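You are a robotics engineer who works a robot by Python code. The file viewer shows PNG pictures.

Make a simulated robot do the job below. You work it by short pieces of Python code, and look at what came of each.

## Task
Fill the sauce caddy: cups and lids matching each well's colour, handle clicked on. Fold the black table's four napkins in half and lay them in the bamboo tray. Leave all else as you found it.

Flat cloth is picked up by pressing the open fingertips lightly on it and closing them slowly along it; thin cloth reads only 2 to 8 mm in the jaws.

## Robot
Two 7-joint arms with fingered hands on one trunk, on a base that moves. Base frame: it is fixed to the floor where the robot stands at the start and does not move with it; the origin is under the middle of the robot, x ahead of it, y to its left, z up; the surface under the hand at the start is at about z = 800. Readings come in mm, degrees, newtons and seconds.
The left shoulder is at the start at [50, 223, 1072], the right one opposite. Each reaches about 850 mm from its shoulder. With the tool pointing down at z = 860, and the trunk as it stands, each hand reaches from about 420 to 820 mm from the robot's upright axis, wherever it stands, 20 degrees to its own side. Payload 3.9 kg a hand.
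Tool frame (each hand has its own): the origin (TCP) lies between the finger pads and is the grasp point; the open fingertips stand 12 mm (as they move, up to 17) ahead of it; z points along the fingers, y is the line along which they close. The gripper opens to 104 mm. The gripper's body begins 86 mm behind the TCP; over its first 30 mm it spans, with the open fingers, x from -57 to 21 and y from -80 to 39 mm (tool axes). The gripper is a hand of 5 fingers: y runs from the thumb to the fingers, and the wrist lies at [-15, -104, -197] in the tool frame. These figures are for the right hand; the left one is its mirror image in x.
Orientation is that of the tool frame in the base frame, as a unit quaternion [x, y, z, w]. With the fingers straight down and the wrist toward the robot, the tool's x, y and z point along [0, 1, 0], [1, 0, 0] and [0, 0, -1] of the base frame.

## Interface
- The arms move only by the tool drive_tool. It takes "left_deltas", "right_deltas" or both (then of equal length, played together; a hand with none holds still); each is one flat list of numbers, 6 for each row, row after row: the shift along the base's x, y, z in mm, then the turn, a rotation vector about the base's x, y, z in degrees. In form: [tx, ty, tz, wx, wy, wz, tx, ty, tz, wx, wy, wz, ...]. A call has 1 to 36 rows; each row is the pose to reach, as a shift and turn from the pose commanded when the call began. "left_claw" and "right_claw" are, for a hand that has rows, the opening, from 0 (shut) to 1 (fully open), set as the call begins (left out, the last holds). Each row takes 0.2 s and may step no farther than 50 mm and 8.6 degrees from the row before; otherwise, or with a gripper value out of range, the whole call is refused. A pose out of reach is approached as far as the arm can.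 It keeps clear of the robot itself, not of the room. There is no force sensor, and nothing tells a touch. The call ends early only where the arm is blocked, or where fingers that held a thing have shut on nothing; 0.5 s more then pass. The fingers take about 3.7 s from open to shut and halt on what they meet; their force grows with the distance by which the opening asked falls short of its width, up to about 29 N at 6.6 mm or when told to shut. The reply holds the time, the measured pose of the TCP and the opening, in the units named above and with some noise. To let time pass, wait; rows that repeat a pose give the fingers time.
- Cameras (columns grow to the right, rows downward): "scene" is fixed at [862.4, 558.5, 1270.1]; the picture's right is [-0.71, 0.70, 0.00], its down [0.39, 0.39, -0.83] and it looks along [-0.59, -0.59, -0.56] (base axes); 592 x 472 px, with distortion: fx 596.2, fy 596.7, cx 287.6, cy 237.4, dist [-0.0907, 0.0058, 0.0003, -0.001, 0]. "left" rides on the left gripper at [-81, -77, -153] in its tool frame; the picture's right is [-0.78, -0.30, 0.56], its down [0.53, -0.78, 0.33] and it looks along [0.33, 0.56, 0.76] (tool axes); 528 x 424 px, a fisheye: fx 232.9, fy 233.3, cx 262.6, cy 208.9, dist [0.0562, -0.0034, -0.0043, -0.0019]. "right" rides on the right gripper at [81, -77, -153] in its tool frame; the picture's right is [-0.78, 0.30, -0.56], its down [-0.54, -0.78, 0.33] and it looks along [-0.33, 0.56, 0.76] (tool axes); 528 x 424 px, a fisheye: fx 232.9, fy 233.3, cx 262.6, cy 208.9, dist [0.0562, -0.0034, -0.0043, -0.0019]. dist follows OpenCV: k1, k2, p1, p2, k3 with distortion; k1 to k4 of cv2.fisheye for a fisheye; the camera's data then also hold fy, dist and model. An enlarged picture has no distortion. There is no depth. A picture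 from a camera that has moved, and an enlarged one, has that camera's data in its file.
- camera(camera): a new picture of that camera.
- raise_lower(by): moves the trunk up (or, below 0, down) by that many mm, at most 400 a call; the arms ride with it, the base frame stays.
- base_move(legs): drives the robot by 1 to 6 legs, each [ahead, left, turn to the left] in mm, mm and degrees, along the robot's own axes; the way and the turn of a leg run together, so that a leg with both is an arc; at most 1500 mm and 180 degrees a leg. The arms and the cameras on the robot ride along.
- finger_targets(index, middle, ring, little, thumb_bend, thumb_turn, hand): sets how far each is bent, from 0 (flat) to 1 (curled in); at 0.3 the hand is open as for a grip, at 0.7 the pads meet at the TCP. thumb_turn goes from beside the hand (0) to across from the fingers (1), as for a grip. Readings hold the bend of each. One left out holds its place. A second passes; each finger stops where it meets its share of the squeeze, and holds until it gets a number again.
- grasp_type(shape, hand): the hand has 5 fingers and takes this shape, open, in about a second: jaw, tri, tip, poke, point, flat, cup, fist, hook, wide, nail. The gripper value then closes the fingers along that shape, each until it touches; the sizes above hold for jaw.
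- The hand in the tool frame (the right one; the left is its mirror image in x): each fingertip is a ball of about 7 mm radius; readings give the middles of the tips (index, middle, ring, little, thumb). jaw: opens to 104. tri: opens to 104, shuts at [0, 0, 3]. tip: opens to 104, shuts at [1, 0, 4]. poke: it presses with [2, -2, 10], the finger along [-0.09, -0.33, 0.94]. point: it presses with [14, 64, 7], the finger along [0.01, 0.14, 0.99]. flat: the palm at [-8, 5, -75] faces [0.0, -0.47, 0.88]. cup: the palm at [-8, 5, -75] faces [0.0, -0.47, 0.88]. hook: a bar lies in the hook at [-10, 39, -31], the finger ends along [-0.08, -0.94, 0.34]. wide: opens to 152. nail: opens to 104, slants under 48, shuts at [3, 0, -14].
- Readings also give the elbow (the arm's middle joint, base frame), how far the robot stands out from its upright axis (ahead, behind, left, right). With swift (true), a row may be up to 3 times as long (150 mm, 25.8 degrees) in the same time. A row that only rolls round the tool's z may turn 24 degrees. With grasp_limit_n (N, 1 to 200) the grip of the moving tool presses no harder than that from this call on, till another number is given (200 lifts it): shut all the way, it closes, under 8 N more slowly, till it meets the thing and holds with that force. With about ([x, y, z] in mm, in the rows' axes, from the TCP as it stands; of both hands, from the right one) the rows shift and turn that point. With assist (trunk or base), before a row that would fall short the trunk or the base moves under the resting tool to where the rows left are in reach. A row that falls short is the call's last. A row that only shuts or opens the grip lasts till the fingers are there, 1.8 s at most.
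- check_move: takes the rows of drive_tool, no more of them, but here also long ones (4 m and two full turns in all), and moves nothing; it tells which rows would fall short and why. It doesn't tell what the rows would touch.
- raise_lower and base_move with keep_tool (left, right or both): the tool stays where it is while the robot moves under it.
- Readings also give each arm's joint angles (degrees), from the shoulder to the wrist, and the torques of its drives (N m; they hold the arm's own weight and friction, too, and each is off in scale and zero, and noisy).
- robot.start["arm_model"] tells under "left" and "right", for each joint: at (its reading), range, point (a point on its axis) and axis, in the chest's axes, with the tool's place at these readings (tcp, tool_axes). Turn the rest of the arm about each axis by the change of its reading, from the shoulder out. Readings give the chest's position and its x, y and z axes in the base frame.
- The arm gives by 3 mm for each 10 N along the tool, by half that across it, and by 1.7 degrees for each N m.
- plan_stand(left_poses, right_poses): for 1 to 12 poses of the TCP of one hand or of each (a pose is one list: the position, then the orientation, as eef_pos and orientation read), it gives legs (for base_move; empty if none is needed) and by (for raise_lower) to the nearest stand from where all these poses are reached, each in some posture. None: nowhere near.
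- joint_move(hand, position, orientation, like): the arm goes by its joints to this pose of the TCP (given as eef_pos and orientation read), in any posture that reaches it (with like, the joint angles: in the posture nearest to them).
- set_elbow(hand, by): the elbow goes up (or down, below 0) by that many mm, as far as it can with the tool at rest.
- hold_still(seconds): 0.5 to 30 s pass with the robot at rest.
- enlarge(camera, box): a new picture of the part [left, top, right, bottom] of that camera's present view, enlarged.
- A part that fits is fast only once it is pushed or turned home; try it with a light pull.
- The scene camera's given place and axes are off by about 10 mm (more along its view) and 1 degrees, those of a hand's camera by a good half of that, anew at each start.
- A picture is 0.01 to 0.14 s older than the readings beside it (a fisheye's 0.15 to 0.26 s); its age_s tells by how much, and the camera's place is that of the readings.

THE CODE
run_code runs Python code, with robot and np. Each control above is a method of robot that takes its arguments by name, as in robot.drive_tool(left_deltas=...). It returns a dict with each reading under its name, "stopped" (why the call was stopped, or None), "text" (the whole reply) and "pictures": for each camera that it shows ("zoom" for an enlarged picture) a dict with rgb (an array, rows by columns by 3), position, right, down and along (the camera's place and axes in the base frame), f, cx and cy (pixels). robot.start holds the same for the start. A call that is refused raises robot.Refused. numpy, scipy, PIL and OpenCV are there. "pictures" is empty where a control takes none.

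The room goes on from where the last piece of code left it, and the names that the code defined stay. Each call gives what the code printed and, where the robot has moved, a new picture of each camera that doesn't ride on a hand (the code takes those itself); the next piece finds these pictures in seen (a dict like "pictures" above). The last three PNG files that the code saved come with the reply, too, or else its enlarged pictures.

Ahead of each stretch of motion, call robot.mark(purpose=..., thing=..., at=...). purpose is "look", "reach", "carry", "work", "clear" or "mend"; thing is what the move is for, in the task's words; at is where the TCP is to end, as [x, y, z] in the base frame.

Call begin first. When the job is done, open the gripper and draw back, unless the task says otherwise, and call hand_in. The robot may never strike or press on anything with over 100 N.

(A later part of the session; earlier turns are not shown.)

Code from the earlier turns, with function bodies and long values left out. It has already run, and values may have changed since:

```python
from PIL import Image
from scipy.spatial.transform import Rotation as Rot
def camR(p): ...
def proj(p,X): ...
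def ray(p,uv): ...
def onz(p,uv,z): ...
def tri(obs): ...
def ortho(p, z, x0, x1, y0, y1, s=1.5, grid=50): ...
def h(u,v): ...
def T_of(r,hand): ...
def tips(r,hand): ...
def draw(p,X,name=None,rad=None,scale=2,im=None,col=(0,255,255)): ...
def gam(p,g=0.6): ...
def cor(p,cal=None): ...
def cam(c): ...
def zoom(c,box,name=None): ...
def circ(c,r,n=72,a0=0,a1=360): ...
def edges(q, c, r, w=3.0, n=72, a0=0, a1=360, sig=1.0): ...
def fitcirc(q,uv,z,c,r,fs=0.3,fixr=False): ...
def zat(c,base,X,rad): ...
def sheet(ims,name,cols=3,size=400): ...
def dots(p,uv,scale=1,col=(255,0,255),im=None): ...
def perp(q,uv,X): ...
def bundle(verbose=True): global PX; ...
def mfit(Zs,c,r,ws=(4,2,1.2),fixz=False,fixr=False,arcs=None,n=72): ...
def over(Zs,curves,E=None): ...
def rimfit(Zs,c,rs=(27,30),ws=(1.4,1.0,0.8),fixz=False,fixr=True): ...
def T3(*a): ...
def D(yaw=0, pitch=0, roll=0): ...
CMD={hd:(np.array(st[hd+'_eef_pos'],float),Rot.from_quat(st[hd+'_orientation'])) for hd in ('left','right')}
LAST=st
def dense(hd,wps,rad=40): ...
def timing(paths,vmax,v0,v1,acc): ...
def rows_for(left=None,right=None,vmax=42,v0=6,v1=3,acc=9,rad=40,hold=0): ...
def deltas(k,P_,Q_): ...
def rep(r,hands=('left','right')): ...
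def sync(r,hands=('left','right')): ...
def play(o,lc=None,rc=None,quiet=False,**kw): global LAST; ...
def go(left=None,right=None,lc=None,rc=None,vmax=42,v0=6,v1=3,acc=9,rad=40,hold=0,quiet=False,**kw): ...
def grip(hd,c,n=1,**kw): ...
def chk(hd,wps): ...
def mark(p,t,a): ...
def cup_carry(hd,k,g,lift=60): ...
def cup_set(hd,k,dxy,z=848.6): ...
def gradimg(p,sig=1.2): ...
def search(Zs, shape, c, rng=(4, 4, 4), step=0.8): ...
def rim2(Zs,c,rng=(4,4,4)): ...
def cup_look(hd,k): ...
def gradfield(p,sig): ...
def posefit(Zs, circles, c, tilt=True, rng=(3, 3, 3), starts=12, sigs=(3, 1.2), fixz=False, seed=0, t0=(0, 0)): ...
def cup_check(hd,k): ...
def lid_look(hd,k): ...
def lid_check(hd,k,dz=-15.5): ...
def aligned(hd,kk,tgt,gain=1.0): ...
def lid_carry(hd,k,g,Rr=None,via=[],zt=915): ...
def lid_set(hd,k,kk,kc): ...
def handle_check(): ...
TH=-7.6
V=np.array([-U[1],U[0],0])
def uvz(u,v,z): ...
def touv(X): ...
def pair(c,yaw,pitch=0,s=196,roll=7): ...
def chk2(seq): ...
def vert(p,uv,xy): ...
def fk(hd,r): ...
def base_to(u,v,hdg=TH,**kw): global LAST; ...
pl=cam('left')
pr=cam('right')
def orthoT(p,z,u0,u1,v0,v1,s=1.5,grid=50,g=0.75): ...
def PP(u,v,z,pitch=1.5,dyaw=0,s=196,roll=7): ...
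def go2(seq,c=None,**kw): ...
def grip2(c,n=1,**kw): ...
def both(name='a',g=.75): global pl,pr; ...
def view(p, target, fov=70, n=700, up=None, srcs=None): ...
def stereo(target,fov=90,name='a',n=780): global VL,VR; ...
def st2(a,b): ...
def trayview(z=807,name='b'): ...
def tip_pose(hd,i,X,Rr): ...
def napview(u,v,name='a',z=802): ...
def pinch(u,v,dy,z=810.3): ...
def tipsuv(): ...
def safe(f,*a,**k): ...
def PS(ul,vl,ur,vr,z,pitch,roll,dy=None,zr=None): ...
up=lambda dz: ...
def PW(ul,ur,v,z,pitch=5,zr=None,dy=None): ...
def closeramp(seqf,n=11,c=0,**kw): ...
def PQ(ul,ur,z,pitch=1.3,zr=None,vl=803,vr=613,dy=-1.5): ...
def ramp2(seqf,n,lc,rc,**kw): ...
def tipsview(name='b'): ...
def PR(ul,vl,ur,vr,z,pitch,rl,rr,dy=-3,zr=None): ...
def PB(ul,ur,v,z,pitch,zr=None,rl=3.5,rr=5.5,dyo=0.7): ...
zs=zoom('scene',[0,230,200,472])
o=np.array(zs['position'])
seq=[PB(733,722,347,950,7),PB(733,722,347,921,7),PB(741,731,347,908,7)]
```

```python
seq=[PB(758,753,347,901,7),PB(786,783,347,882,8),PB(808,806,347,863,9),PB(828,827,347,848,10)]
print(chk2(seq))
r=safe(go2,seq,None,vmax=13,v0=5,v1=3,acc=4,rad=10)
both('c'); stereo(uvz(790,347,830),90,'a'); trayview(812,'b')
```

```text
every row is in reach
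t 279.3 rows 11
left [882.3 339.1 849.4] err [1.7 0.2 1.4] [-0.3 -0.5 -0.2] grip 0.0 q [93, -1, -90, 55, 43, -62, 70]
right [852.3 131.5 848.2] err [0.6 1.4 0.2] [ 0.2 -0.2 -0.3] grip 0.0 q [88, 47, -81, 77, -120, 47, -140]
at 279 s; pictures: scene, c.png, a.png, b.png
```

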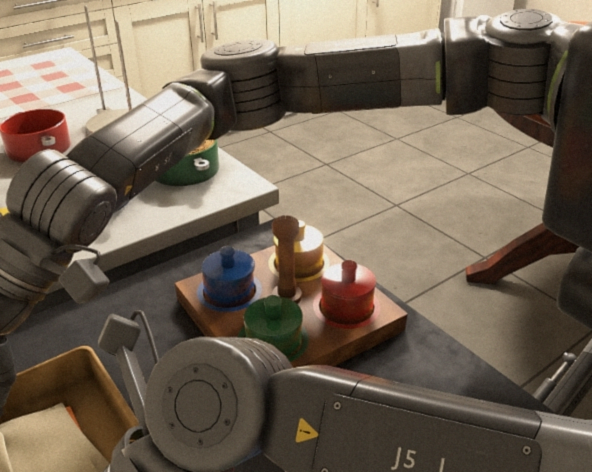

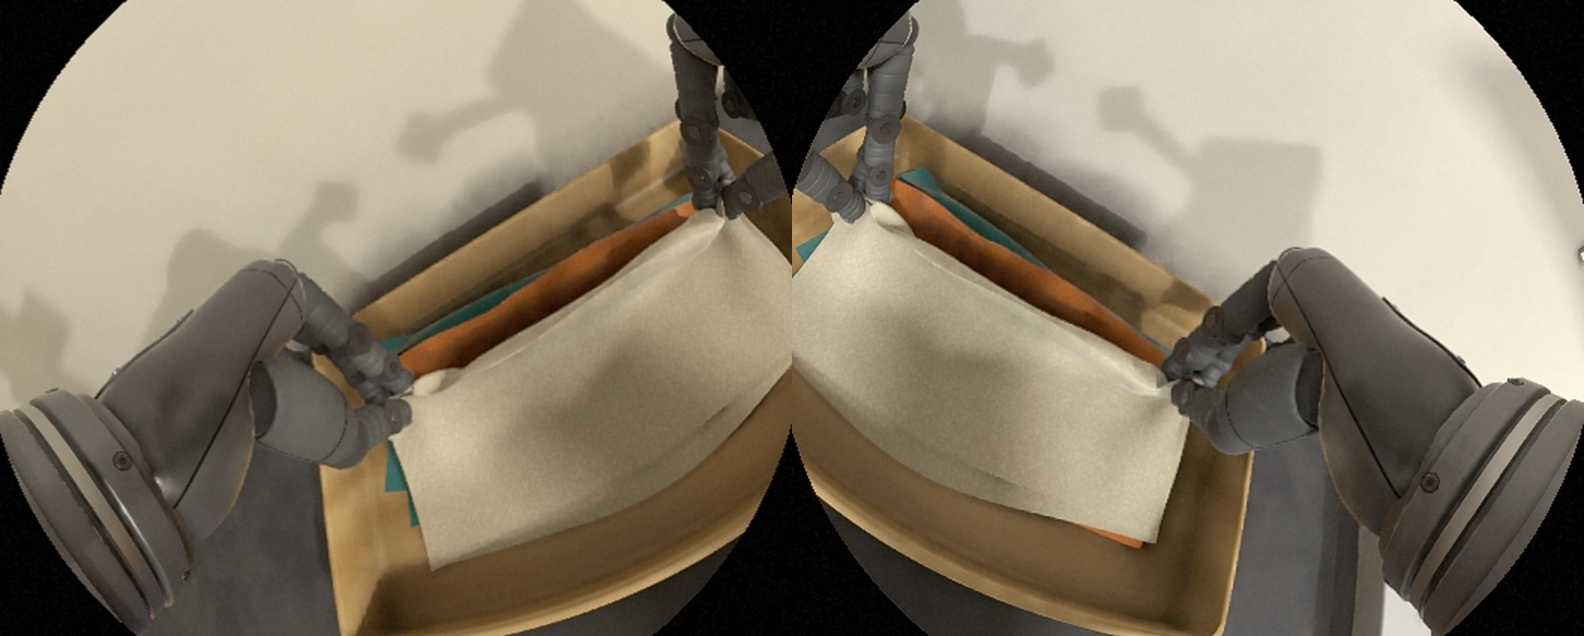

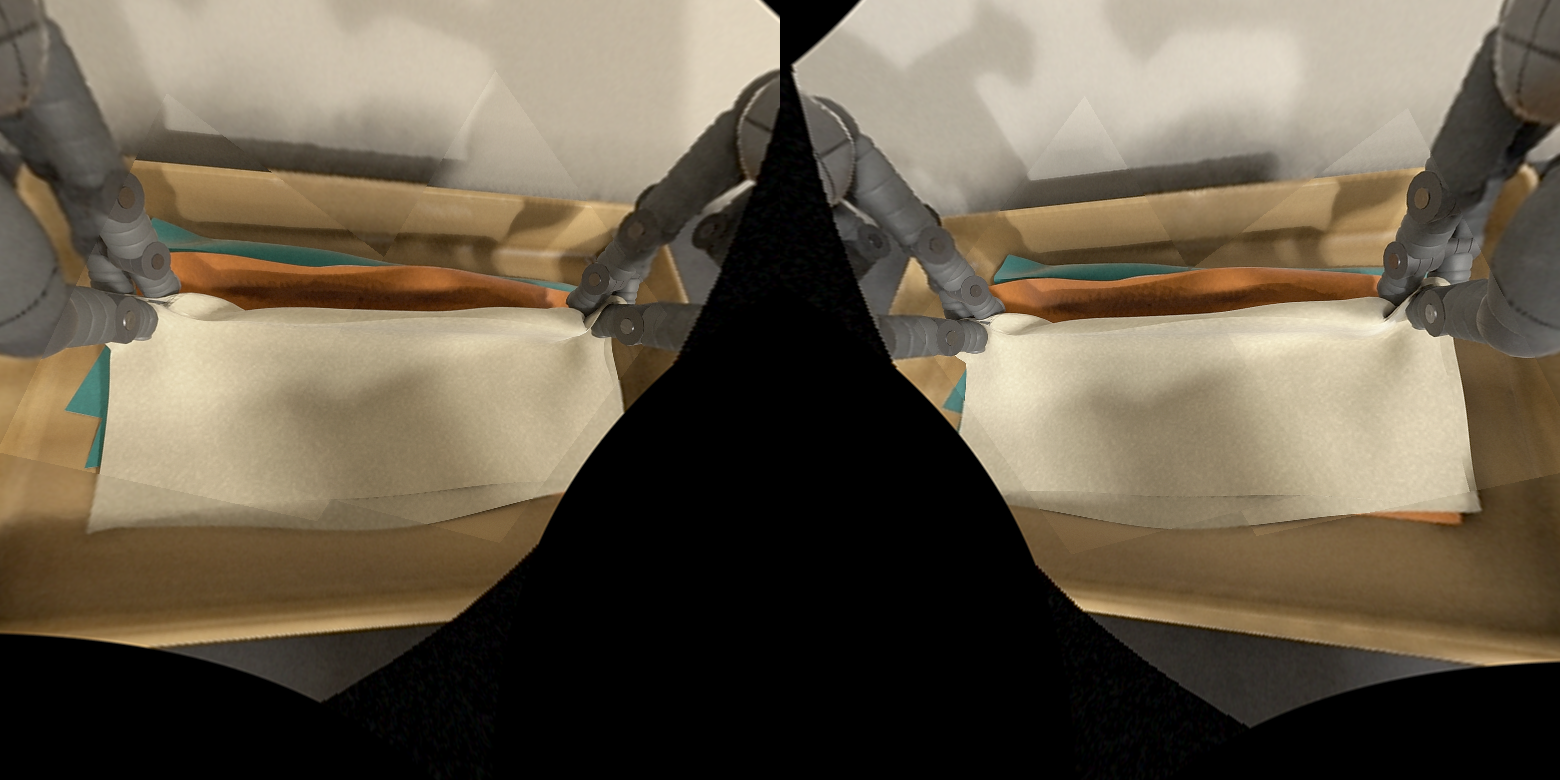

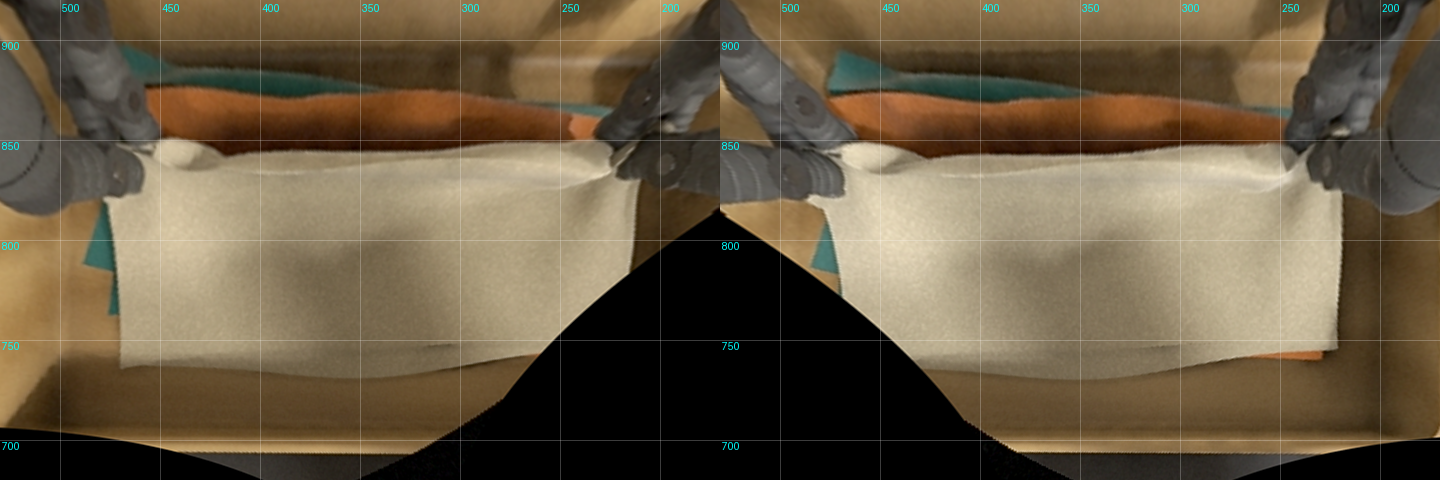

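```python
za=zoom('left',[250,300,380,400]); zb=zoom('right',[170,290,280,385]); zc=zoom('right',[60,260,200,370]); zd=zoom('scene',[0,380,110,472])
o=Image.new('RGB',(1500,1200))
for i,z in enumerate((za,zb,zc,zd)):
    im=Image.fromarray(gam(z,.9)['rgb']); k=min(750/im.width,600/im.height)
    o.paste(im.resize((int(im.width*k),int(im.height*k)),Image.LANCZOS),(750*(i%2),600*(i//2)))
o.save('b.png')
print(st2((90,533),(950,500)))
```

```text
(array([737., 478., 794.]), [0.2, 0.2])
at 279 s; pictures: b.png
```

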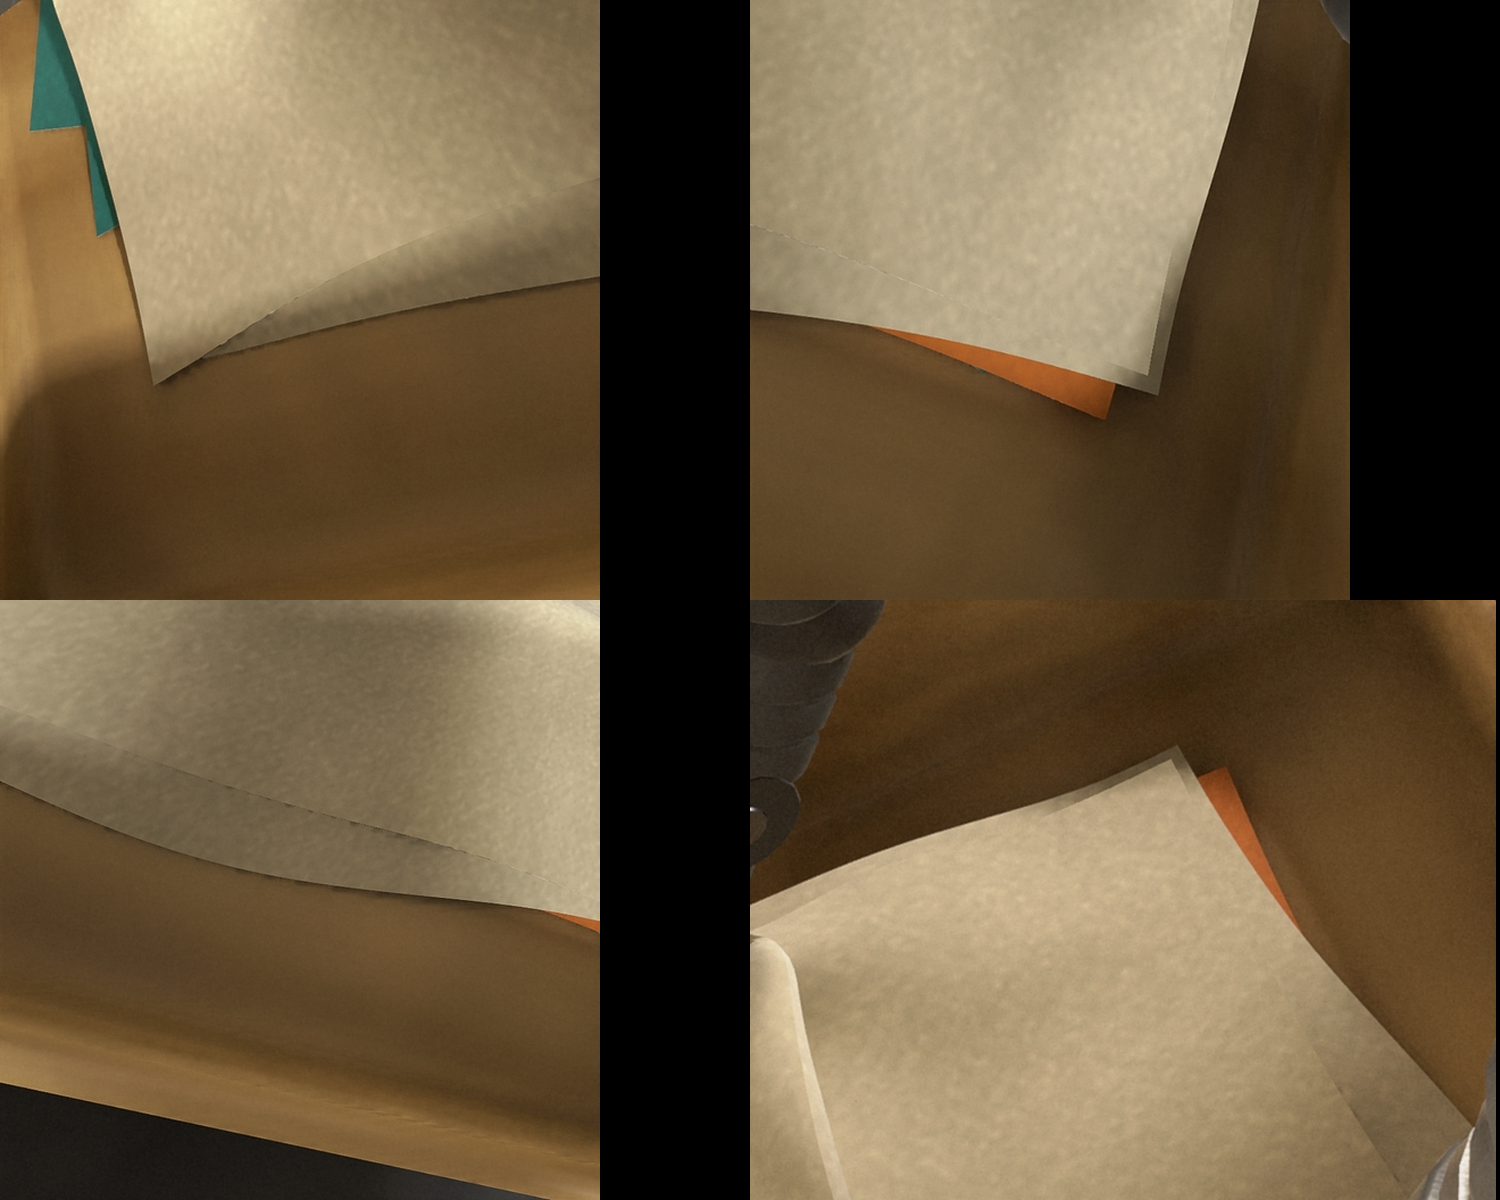

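```python
r=safe(go2,[PB(835,834,347,837,10)],None,vmax=8,v0=5,v1=3)
mark('clear','beige napkin',PB(832,832,347,885,8)[1][0])
r=safe(ramp2,lambda t:PB(835+5*t,834+5*t,347,837+3*t,10),4,.24,.24)
r=safe(go2,[PB(838,837,347,862,9),PB(826,826,347,890,8)],None,vmax=18,v0=6,v1=4,rad=12)
both('c'); stereo(uvz(800,347,825),80,'a'); trayview(815,'b')
```

```text
t 280.2 rows 2
left [889.4 338.1 838. ] err [1.9 0.1 1. ] [-0.2 -0.4 -0.2] grip 0.0 q [92, -3, -90, 52, 43, -60, 69]
right [859.7 130.3 837.5] err [1.1 1.1 0.5] [ 0.2 -0.2 -0.3] grip 0.0 q [87, 46, -81, 74, -120, 45, -141]
t 281.5 rows 4
left [894.6 337.9 840.5] err [2.2 0.6 0.5] [-0.4 -0.4 -0.2] grip 27.9 q [92, -3, -90, 50, 44, -59, 68]
right [864.4 129.7 839.9] err [ 0.8  1.2 -0.1] [ 0.2 -0.2 -0.3] grip 26.5 q [87, 45, -81, 73, -120, 45, -142]
t 282.8 rows 4
left [879.9 339.4 891. ] err [1.3 0.2 1. ] [-0.  -0.3  0.1] grip 27.9 q [98, -2, -88, 54, 49, -66, 66]
right [851.2 131.  889.8] err [ 0.5  0.7 -0.2] [ 0.  -0.4 -0.2] grip 26.5 q [92, 47, -80, 76, -115, 53, -144]
at 283 s; pictures: scene, c.png, a.png, b.png
```

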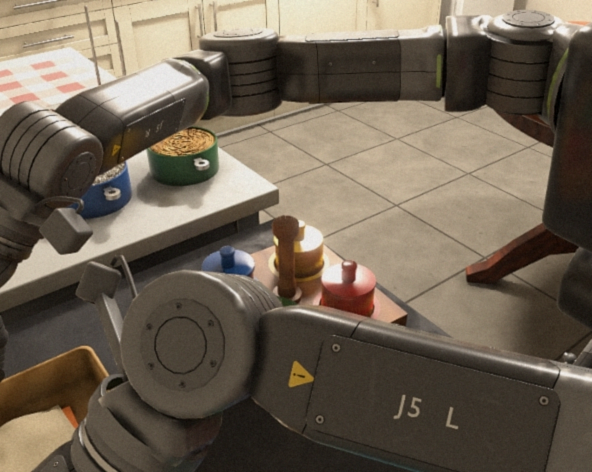

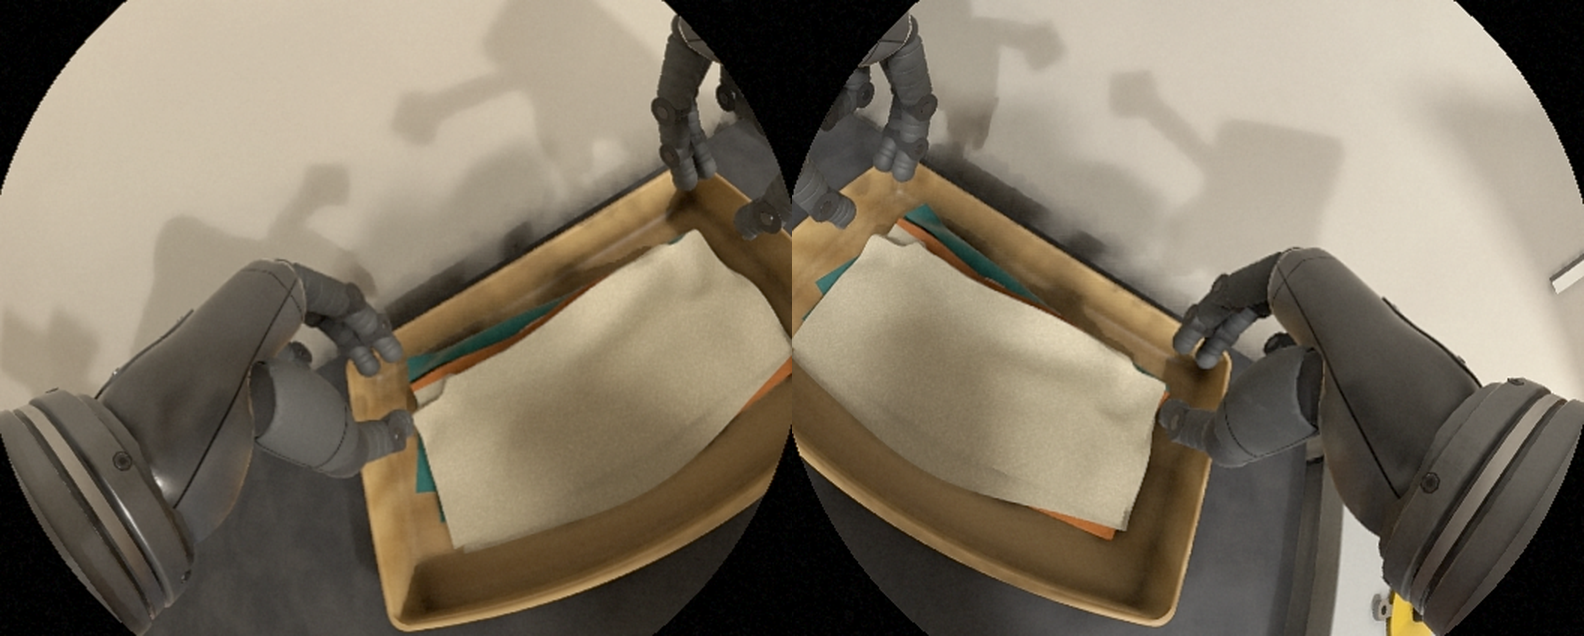

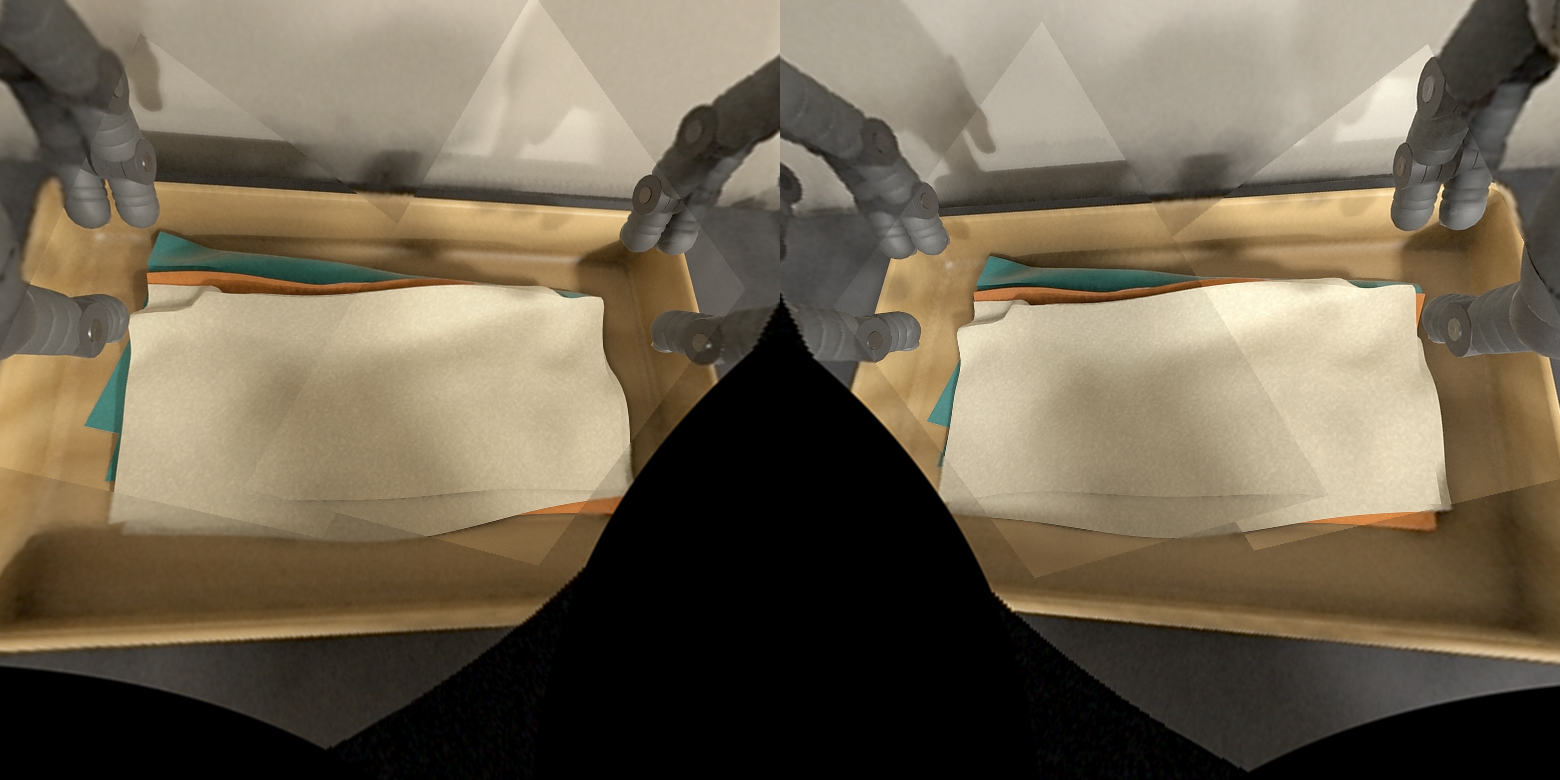

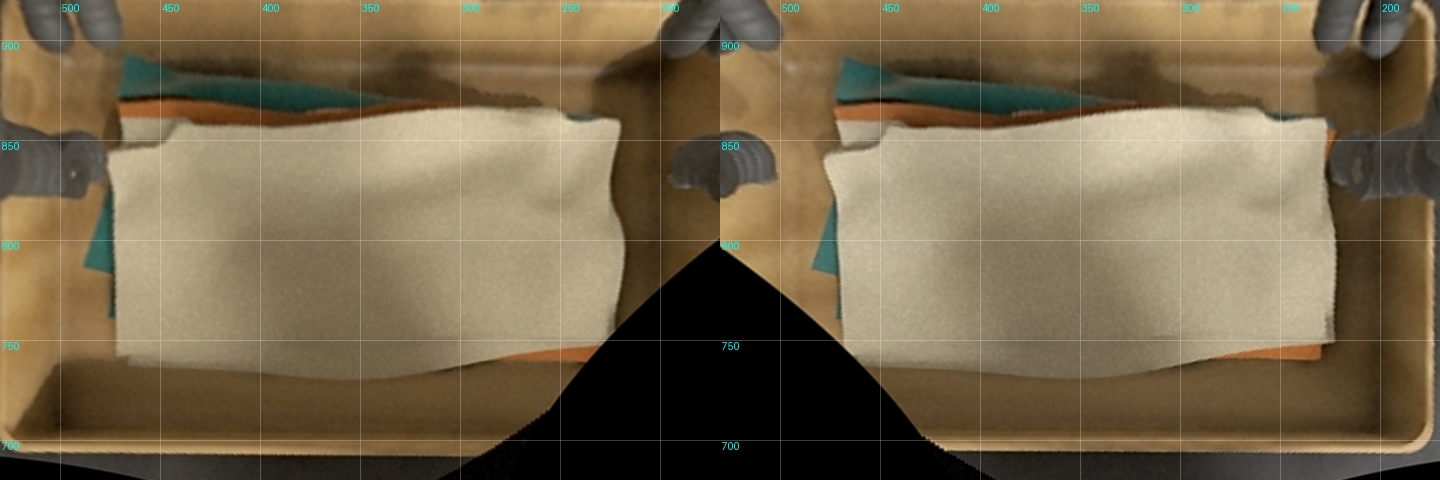

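```python
print('beige crease L',st2((131,312),(958,328)),'R',st2((602,298),(1415,286)),'R2',st2((545,287),(1340,279)))
NAP='pink'; S2=214.
mark('reach','pink napkin',uvz(503,881,811))
seq=[PB(800,800,360,935,7,rl=4,rr=4,dyo=0),PB(680,680,560,935,4,rl=4,rr=4,dyo=0),PB(576,576,698,905,1.3,rl=4,rr=4,dyo=0)]
print(chk2(seq))
r=safe(go2,seq,.60,vmax=42,v0=6,v1=4,acc=8,rad=70)
print(r['left_elbow'],r['right_elbow'],r['stands out'])
both('c')
a=view(pl,uvz(450,1200,850),100,780); b=view(pr,uvz(450,1100,850),90,780)
Image.fromarray(np.hstack([gam(a,.8)['rgb'],gam(b,.8)['rgb']])).save('a.png')
```

```text
beige crease L (array([838., 471., 825.]), [1.1, 1.1]) R (array([850., 232., 831.]), [0.0, 0.0]) R2 (array([851., 266., 838.]), [0.3, 0.3])
every row is in reach
t 287.0 rows 15
left [679.3 721.7 906.2] err [ 1.9 -0.   1.2] [-0.3 -0.2  0.2] grip 59.8 q [96, 77, -80, 131, 64, -71, 60]
right [649.9 510.6 905.4] err [0.8 1.  0.4] [ 0.2 -0.3  0. ] grip 60.2 q [98, 11, -84, 113, -127, 98, -82]
[416.0, 1022.0, 1068.0] [536.0, 193.0, 1071.0] [520.0, 420.0, 610.0, 330.0]
at 287 s; pictures: scene, c.png, a.png
```

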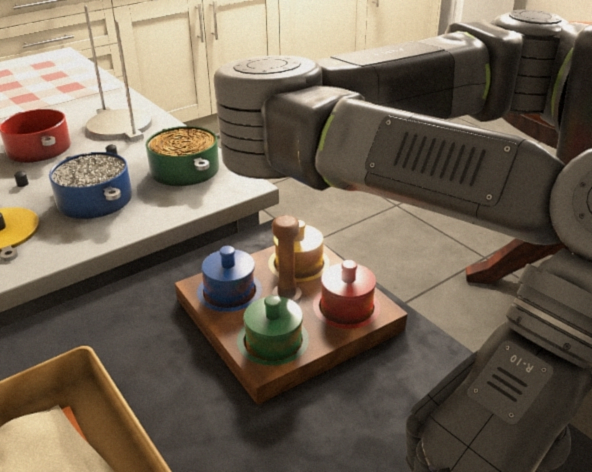

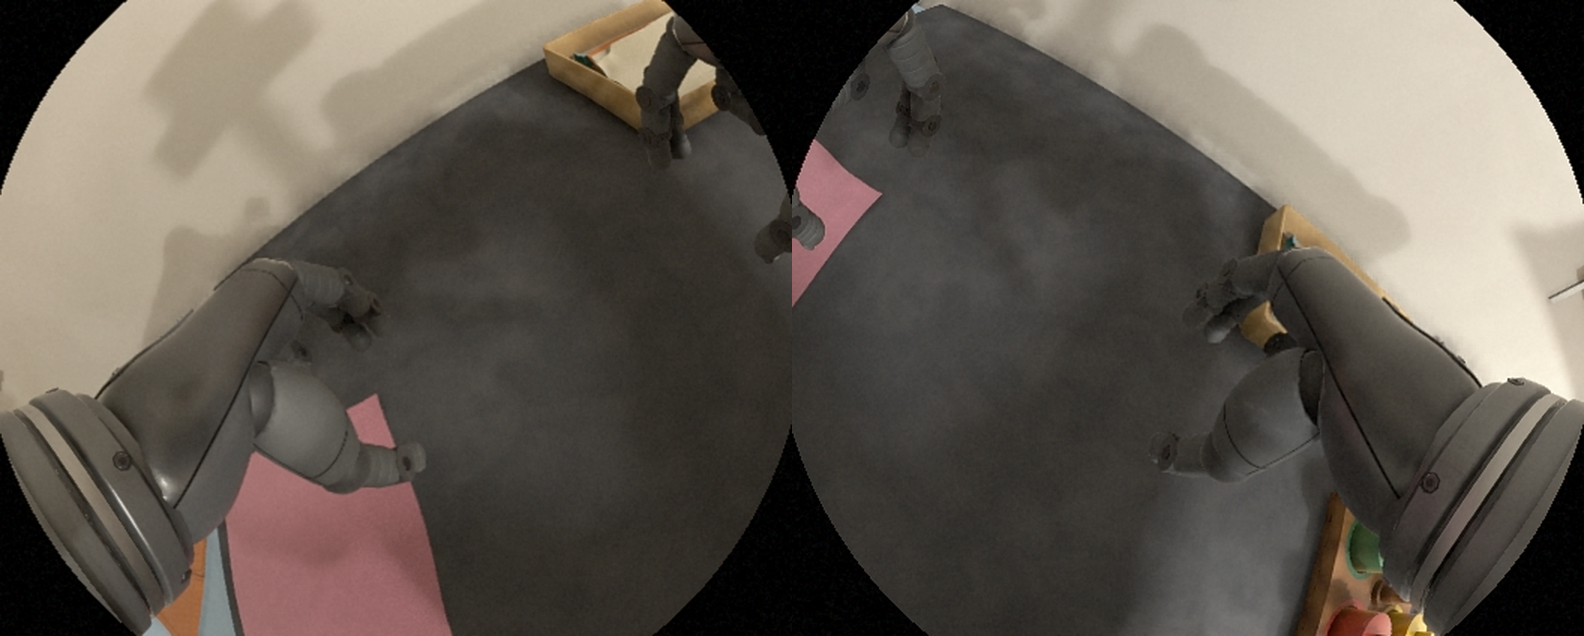

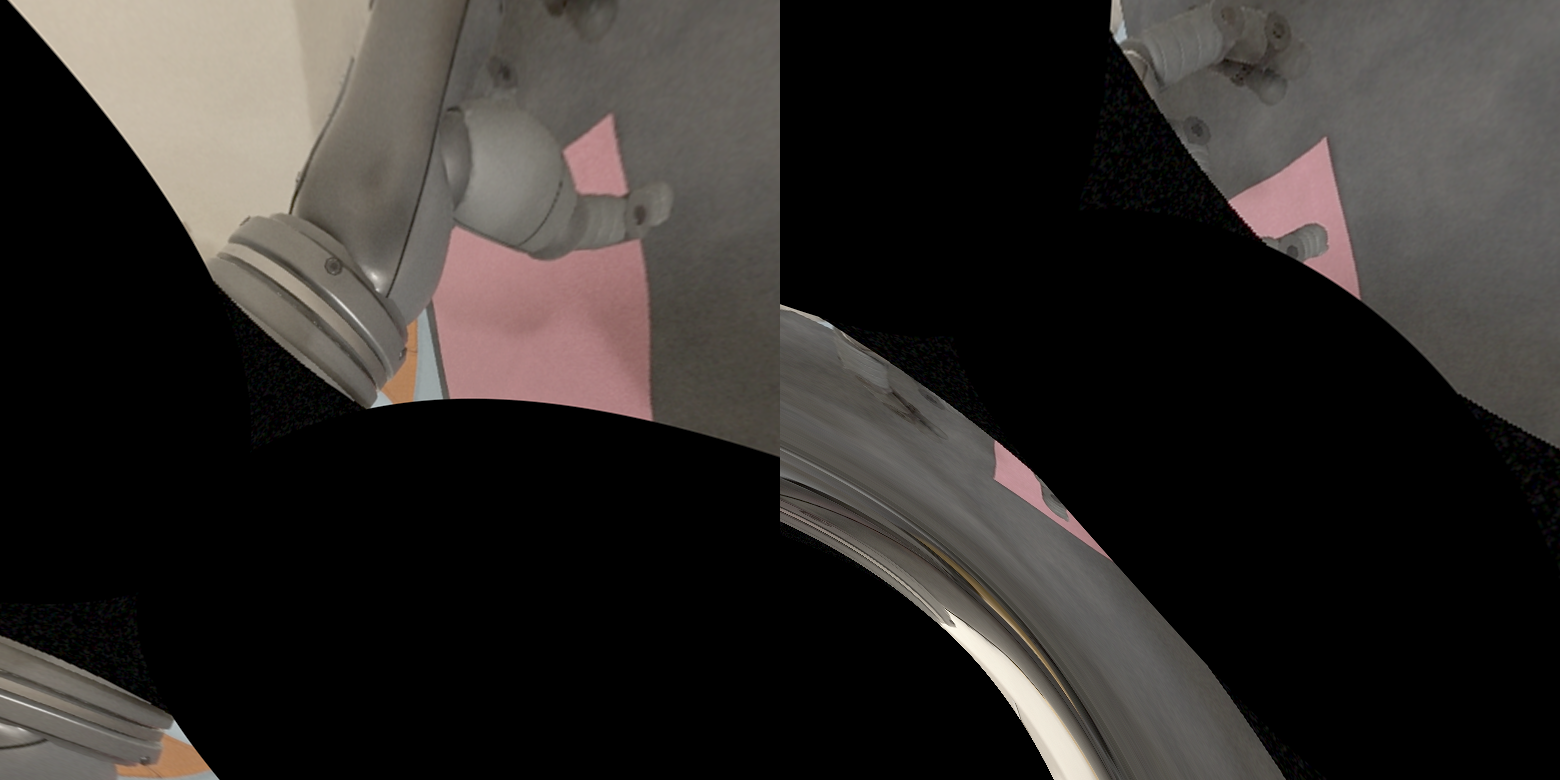

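```python
pics={k:v for k,v in globals().items() if isinstance(v,dict) and 'rgb' in v and 'position' in v}
print([(k,v['rgb'].shape[:2],np.round(v['position']).tolist()) for k,v in pics.items()][:80])
st=robot.start['pictures']
o=Image.new('RGB',(1584,636))
for i,k in enumerate(('left','right')): o.paste(Image.fromarray(gam(st[k],.75)['rgb']).resize((792,636),Image.LANCZOS),(792*i,0))
o.save('a.png')
print(robot.plan_stand(left_poses=[list(uvz(503,1095,811))+list(D(TH,1.3,-4).as_quat())],right_poses=[list(uvz(503,881,811))+list(D(TH,1.3,4).as_quat())])['text'])
```

```text
[('p', (424, 528), [777.0, 213.0, 985.0]), ('S', (472, 592), [862.0, 558.0, 1270.0]), ('L', (424, 528), [312.0, 242.0, 1157.0]), ('R', (424, 528), [361.0, 85.0, 1140.0]), ('v', (600, 600), [753.0, 216.0, 988.0]), ('Z1', (476, 592), [862.0, 558.0, 1270.0]), ('Z2', (528, 528), [312.0, 242.0, 1157.0]), ('Z3', (528, 528), [361.0, 85.0, 1140.0]), ('z', (476, 592), [862.0, 558.0, 1270.0]), ('ZR', (476, 592), [862.0, 558.0, 1270.0]), ('ZL', (476, 592), [862.0, 558.0, 1270.0]), ('ZRf', (528, 528), [361.0, 85.0, 1140.0]), ('ZLf', (528, 528), [312.0, 242.0, 1157.0]), ('b', (780, 780), [580.0, 591.0, 1063.0]), ('Zw', (528, 528), [361.0, 85.0, 1140.0]), ('Zw2', (528, 528), [312.0, 242.0, 1157.0]), ('cS', (472, 592), [874.0, 568.0, 1282.0]), ('cL', (424, 528), [315.0, 236.0, 1159.0]), ('cR', (424, 528), [362.0, 86.0, 1142.0]), ('a', (780, 780), [592.0, 657.0, 1065.0]), ('pr', (424, 528), [579.0, 590.0, 1061.0]), ('ps', (472, 592), [862.0, 558.0, 1270.0]), ('z2', (528, 528), [502.0, 617.0, 970.0]), ('pl', (424, 528), [589.0, 663.0, 1063.0]), ('s', (472, 592), [862.0, 558.0, 1270.0]), ('zb', (528, 528), [758.0, 209.0, 991.0]), ('za', (528, 528), [770.0, 282.0, 991.0]), ('zc', (528, 528), [758.0, 209.0, 991.0]), ('zp',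 (476, 592), [862.0, 558.0, 1270.0]), ('zd', (476, 592), [862.0, 558.0, 1270.0]), ('Zw3', (528, 528), [433.0, 260.0, 1154.0]), ('Zw4', (528, 528), [433.0, 260.0, 1154.0]), ('Zw5', (528, 528), [404.0, -10.0, 1152.0]), ('VL', (780, 780), [775.0, 274.0, 1039.0]), ('VR', (780, 780), [762.0, 209.0, 1038.0]), ('z1', (528, 528), [516.0, 687.0, 973.0]), ('z3', (528, 528), [516.0, 687.0, 973.0]), ('z4', (528, 528), [502.0, 617.0, 970.0]), ('zs', (476, 592), [862.0, 558.0, 1270.0])]
legs: [[0.0, 150.0, 0.0]]
by: 0.0
at 287 s; pictures: scene, a.png
```

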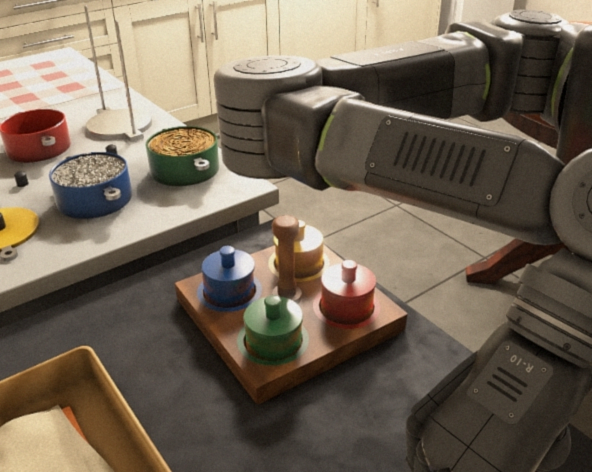

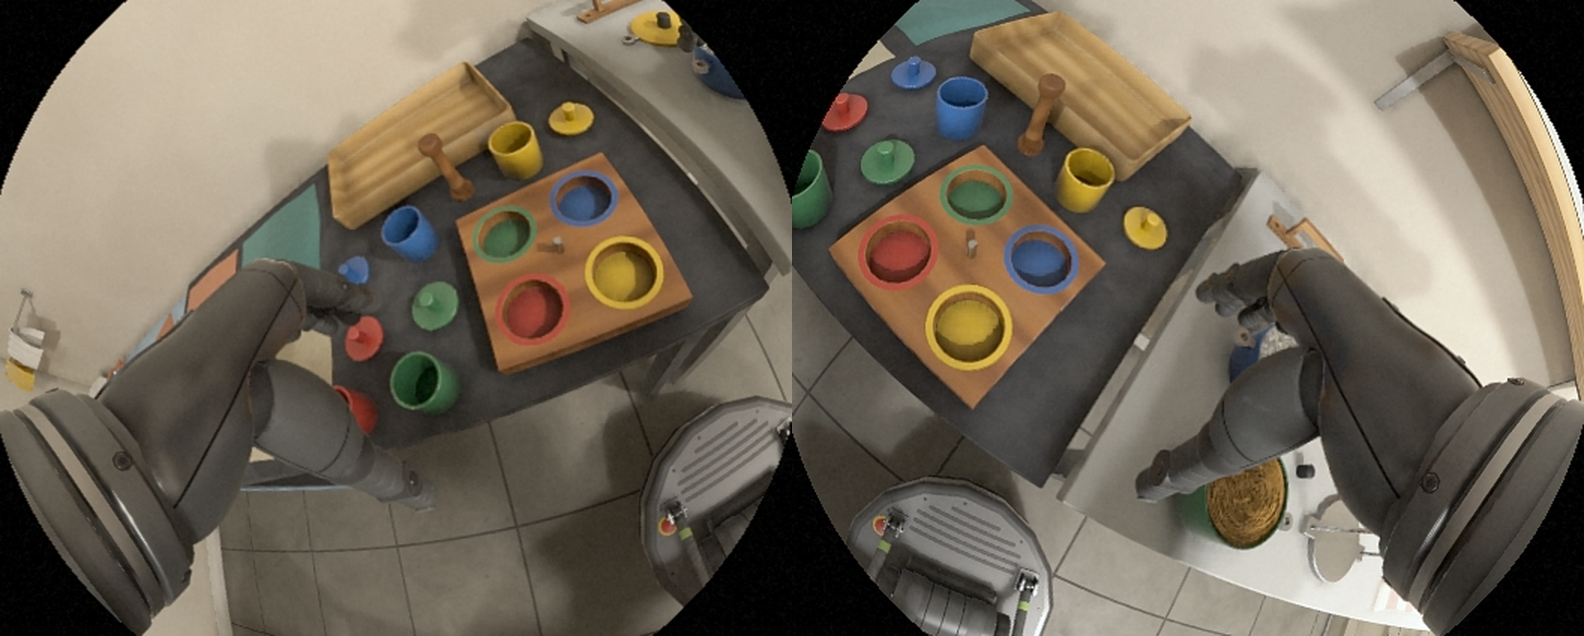

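```python
r=base_to(60,820)
print([touv(CMD[k][0]).round(1) for k in CMD])
both('c'); napview(503,988,'a')
```

```text
leg [-69.8 289.5   0. ] now [166.4, 800.6, -8.4] [ 59.1 815.6] t 289.6
left [ 650.7 1015.4  905.7] err [2.5 6.7 0.7] [-0.3 -0.2  0.5] grip 59.8 q [96, 77, -81, 131, 64, -71, 60]
right [620.5 803.9 905.4] err [2.8 7.  0.4] [-0.2  0.1  0.2] grip 60.2 q [98, 11, -84, 112, -126, 98, -82]
[array([ 509.1, 1085.6]), array([506.9, 871.6])]
at 290 s; pictures: scene, c.png, a.png
```

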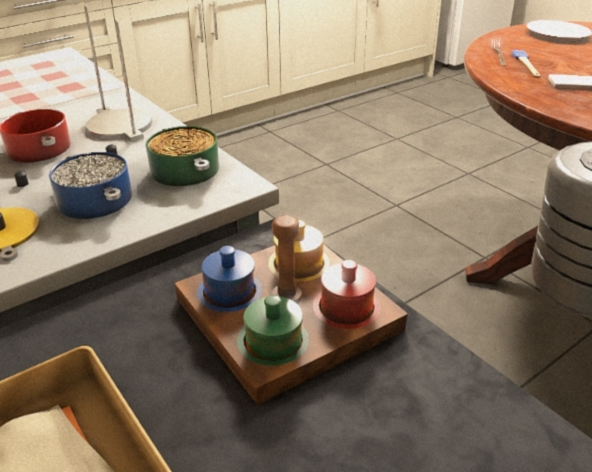

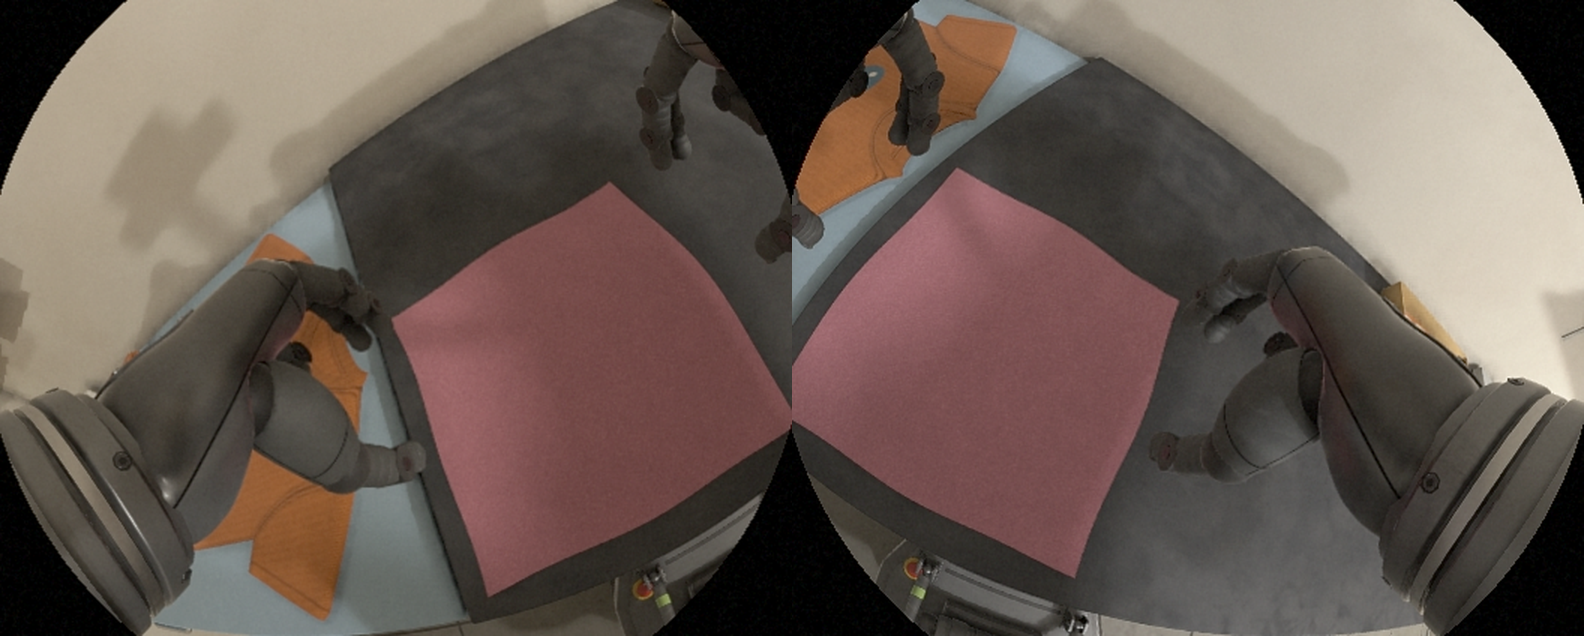

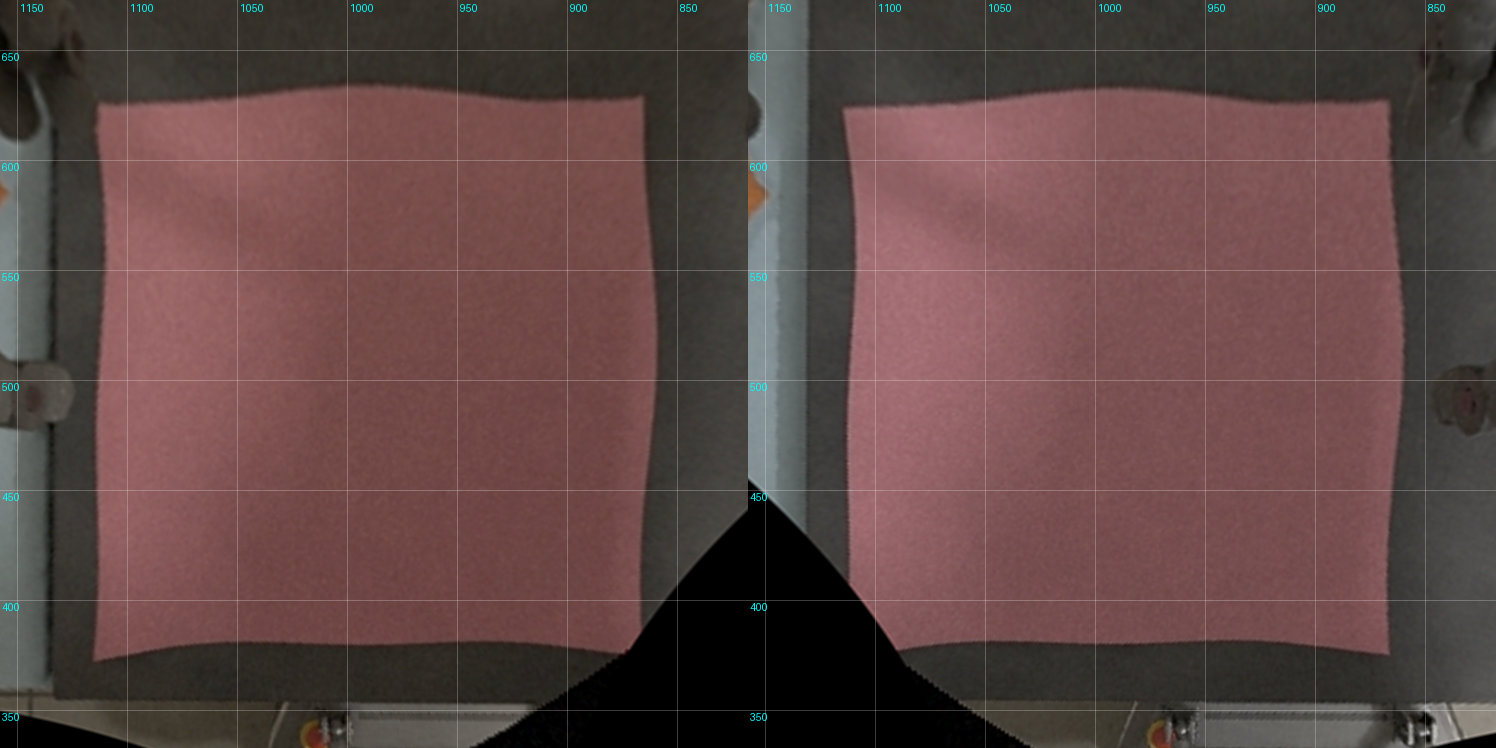

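```python
rr_=robot.camera(camera='left')
print(rr_.get('robot x, y, heading'),rr_.get('left_eef_pos'),rr_.get('right_eef_pos'))
src=rr_ if rr_.get('left_eef_pos') else LAST
for k,off in (('left',[1.2,0,0]),('right',[0.4,0.8,0])):
    p=np.array(src[k+'_eef_pos'],float)-off; p[2]=CMD[k][0][2]
    dz=(Rot.from_quat(src[k+'_orientation'])*CMD[k][1].inv()).as_rotvec()[2]
    CMD[k]=(p,Rot.from_rotvec([0,0,dz])*CMD[k][1])
PK=lambda du,z,zr=None,p=1.2: PR(501+du,1094,503+du,880,z,p,3.7,4.3,0.3,zr)
t=PK(0,811.0,810.8)
mark('reach','pink napkin',t[1][0])
print(chk2([t]))
r=go2([PK(0,840),t],None,vmax=24,v0=6,v1=2,acc=6,rad=15)
tipsuv()
both('c'); napview(503,988,'a')
```

```text
None None None
every row is in reach
t 291.4 rows 7
left [ 642.6 1017.6  812.8] err [ 1.3 -0.5  1.8] [-0.6 -0.3  0. ] grip 59.9 q [83, 77, -87, 132, 46, -61, 68]
right [615.6 805.9 812.2] err [0.6 0.2 1.4] [-0.4  0.1 -0.2] grip 60.3 q [90, 11, -94, 112, -138, 92, -78]
left [[540.1, 1084.4, 810.1], [540.1, 1102.6, 808.9], [461.8, 1093.7, 808.6]]
right [[540.8, 889.0, 810.0], [541.8, 872.1, 808.2], [464.4, 881.0, 808.8]]
at 291 s; pictures: scene, c.png, a.png
```

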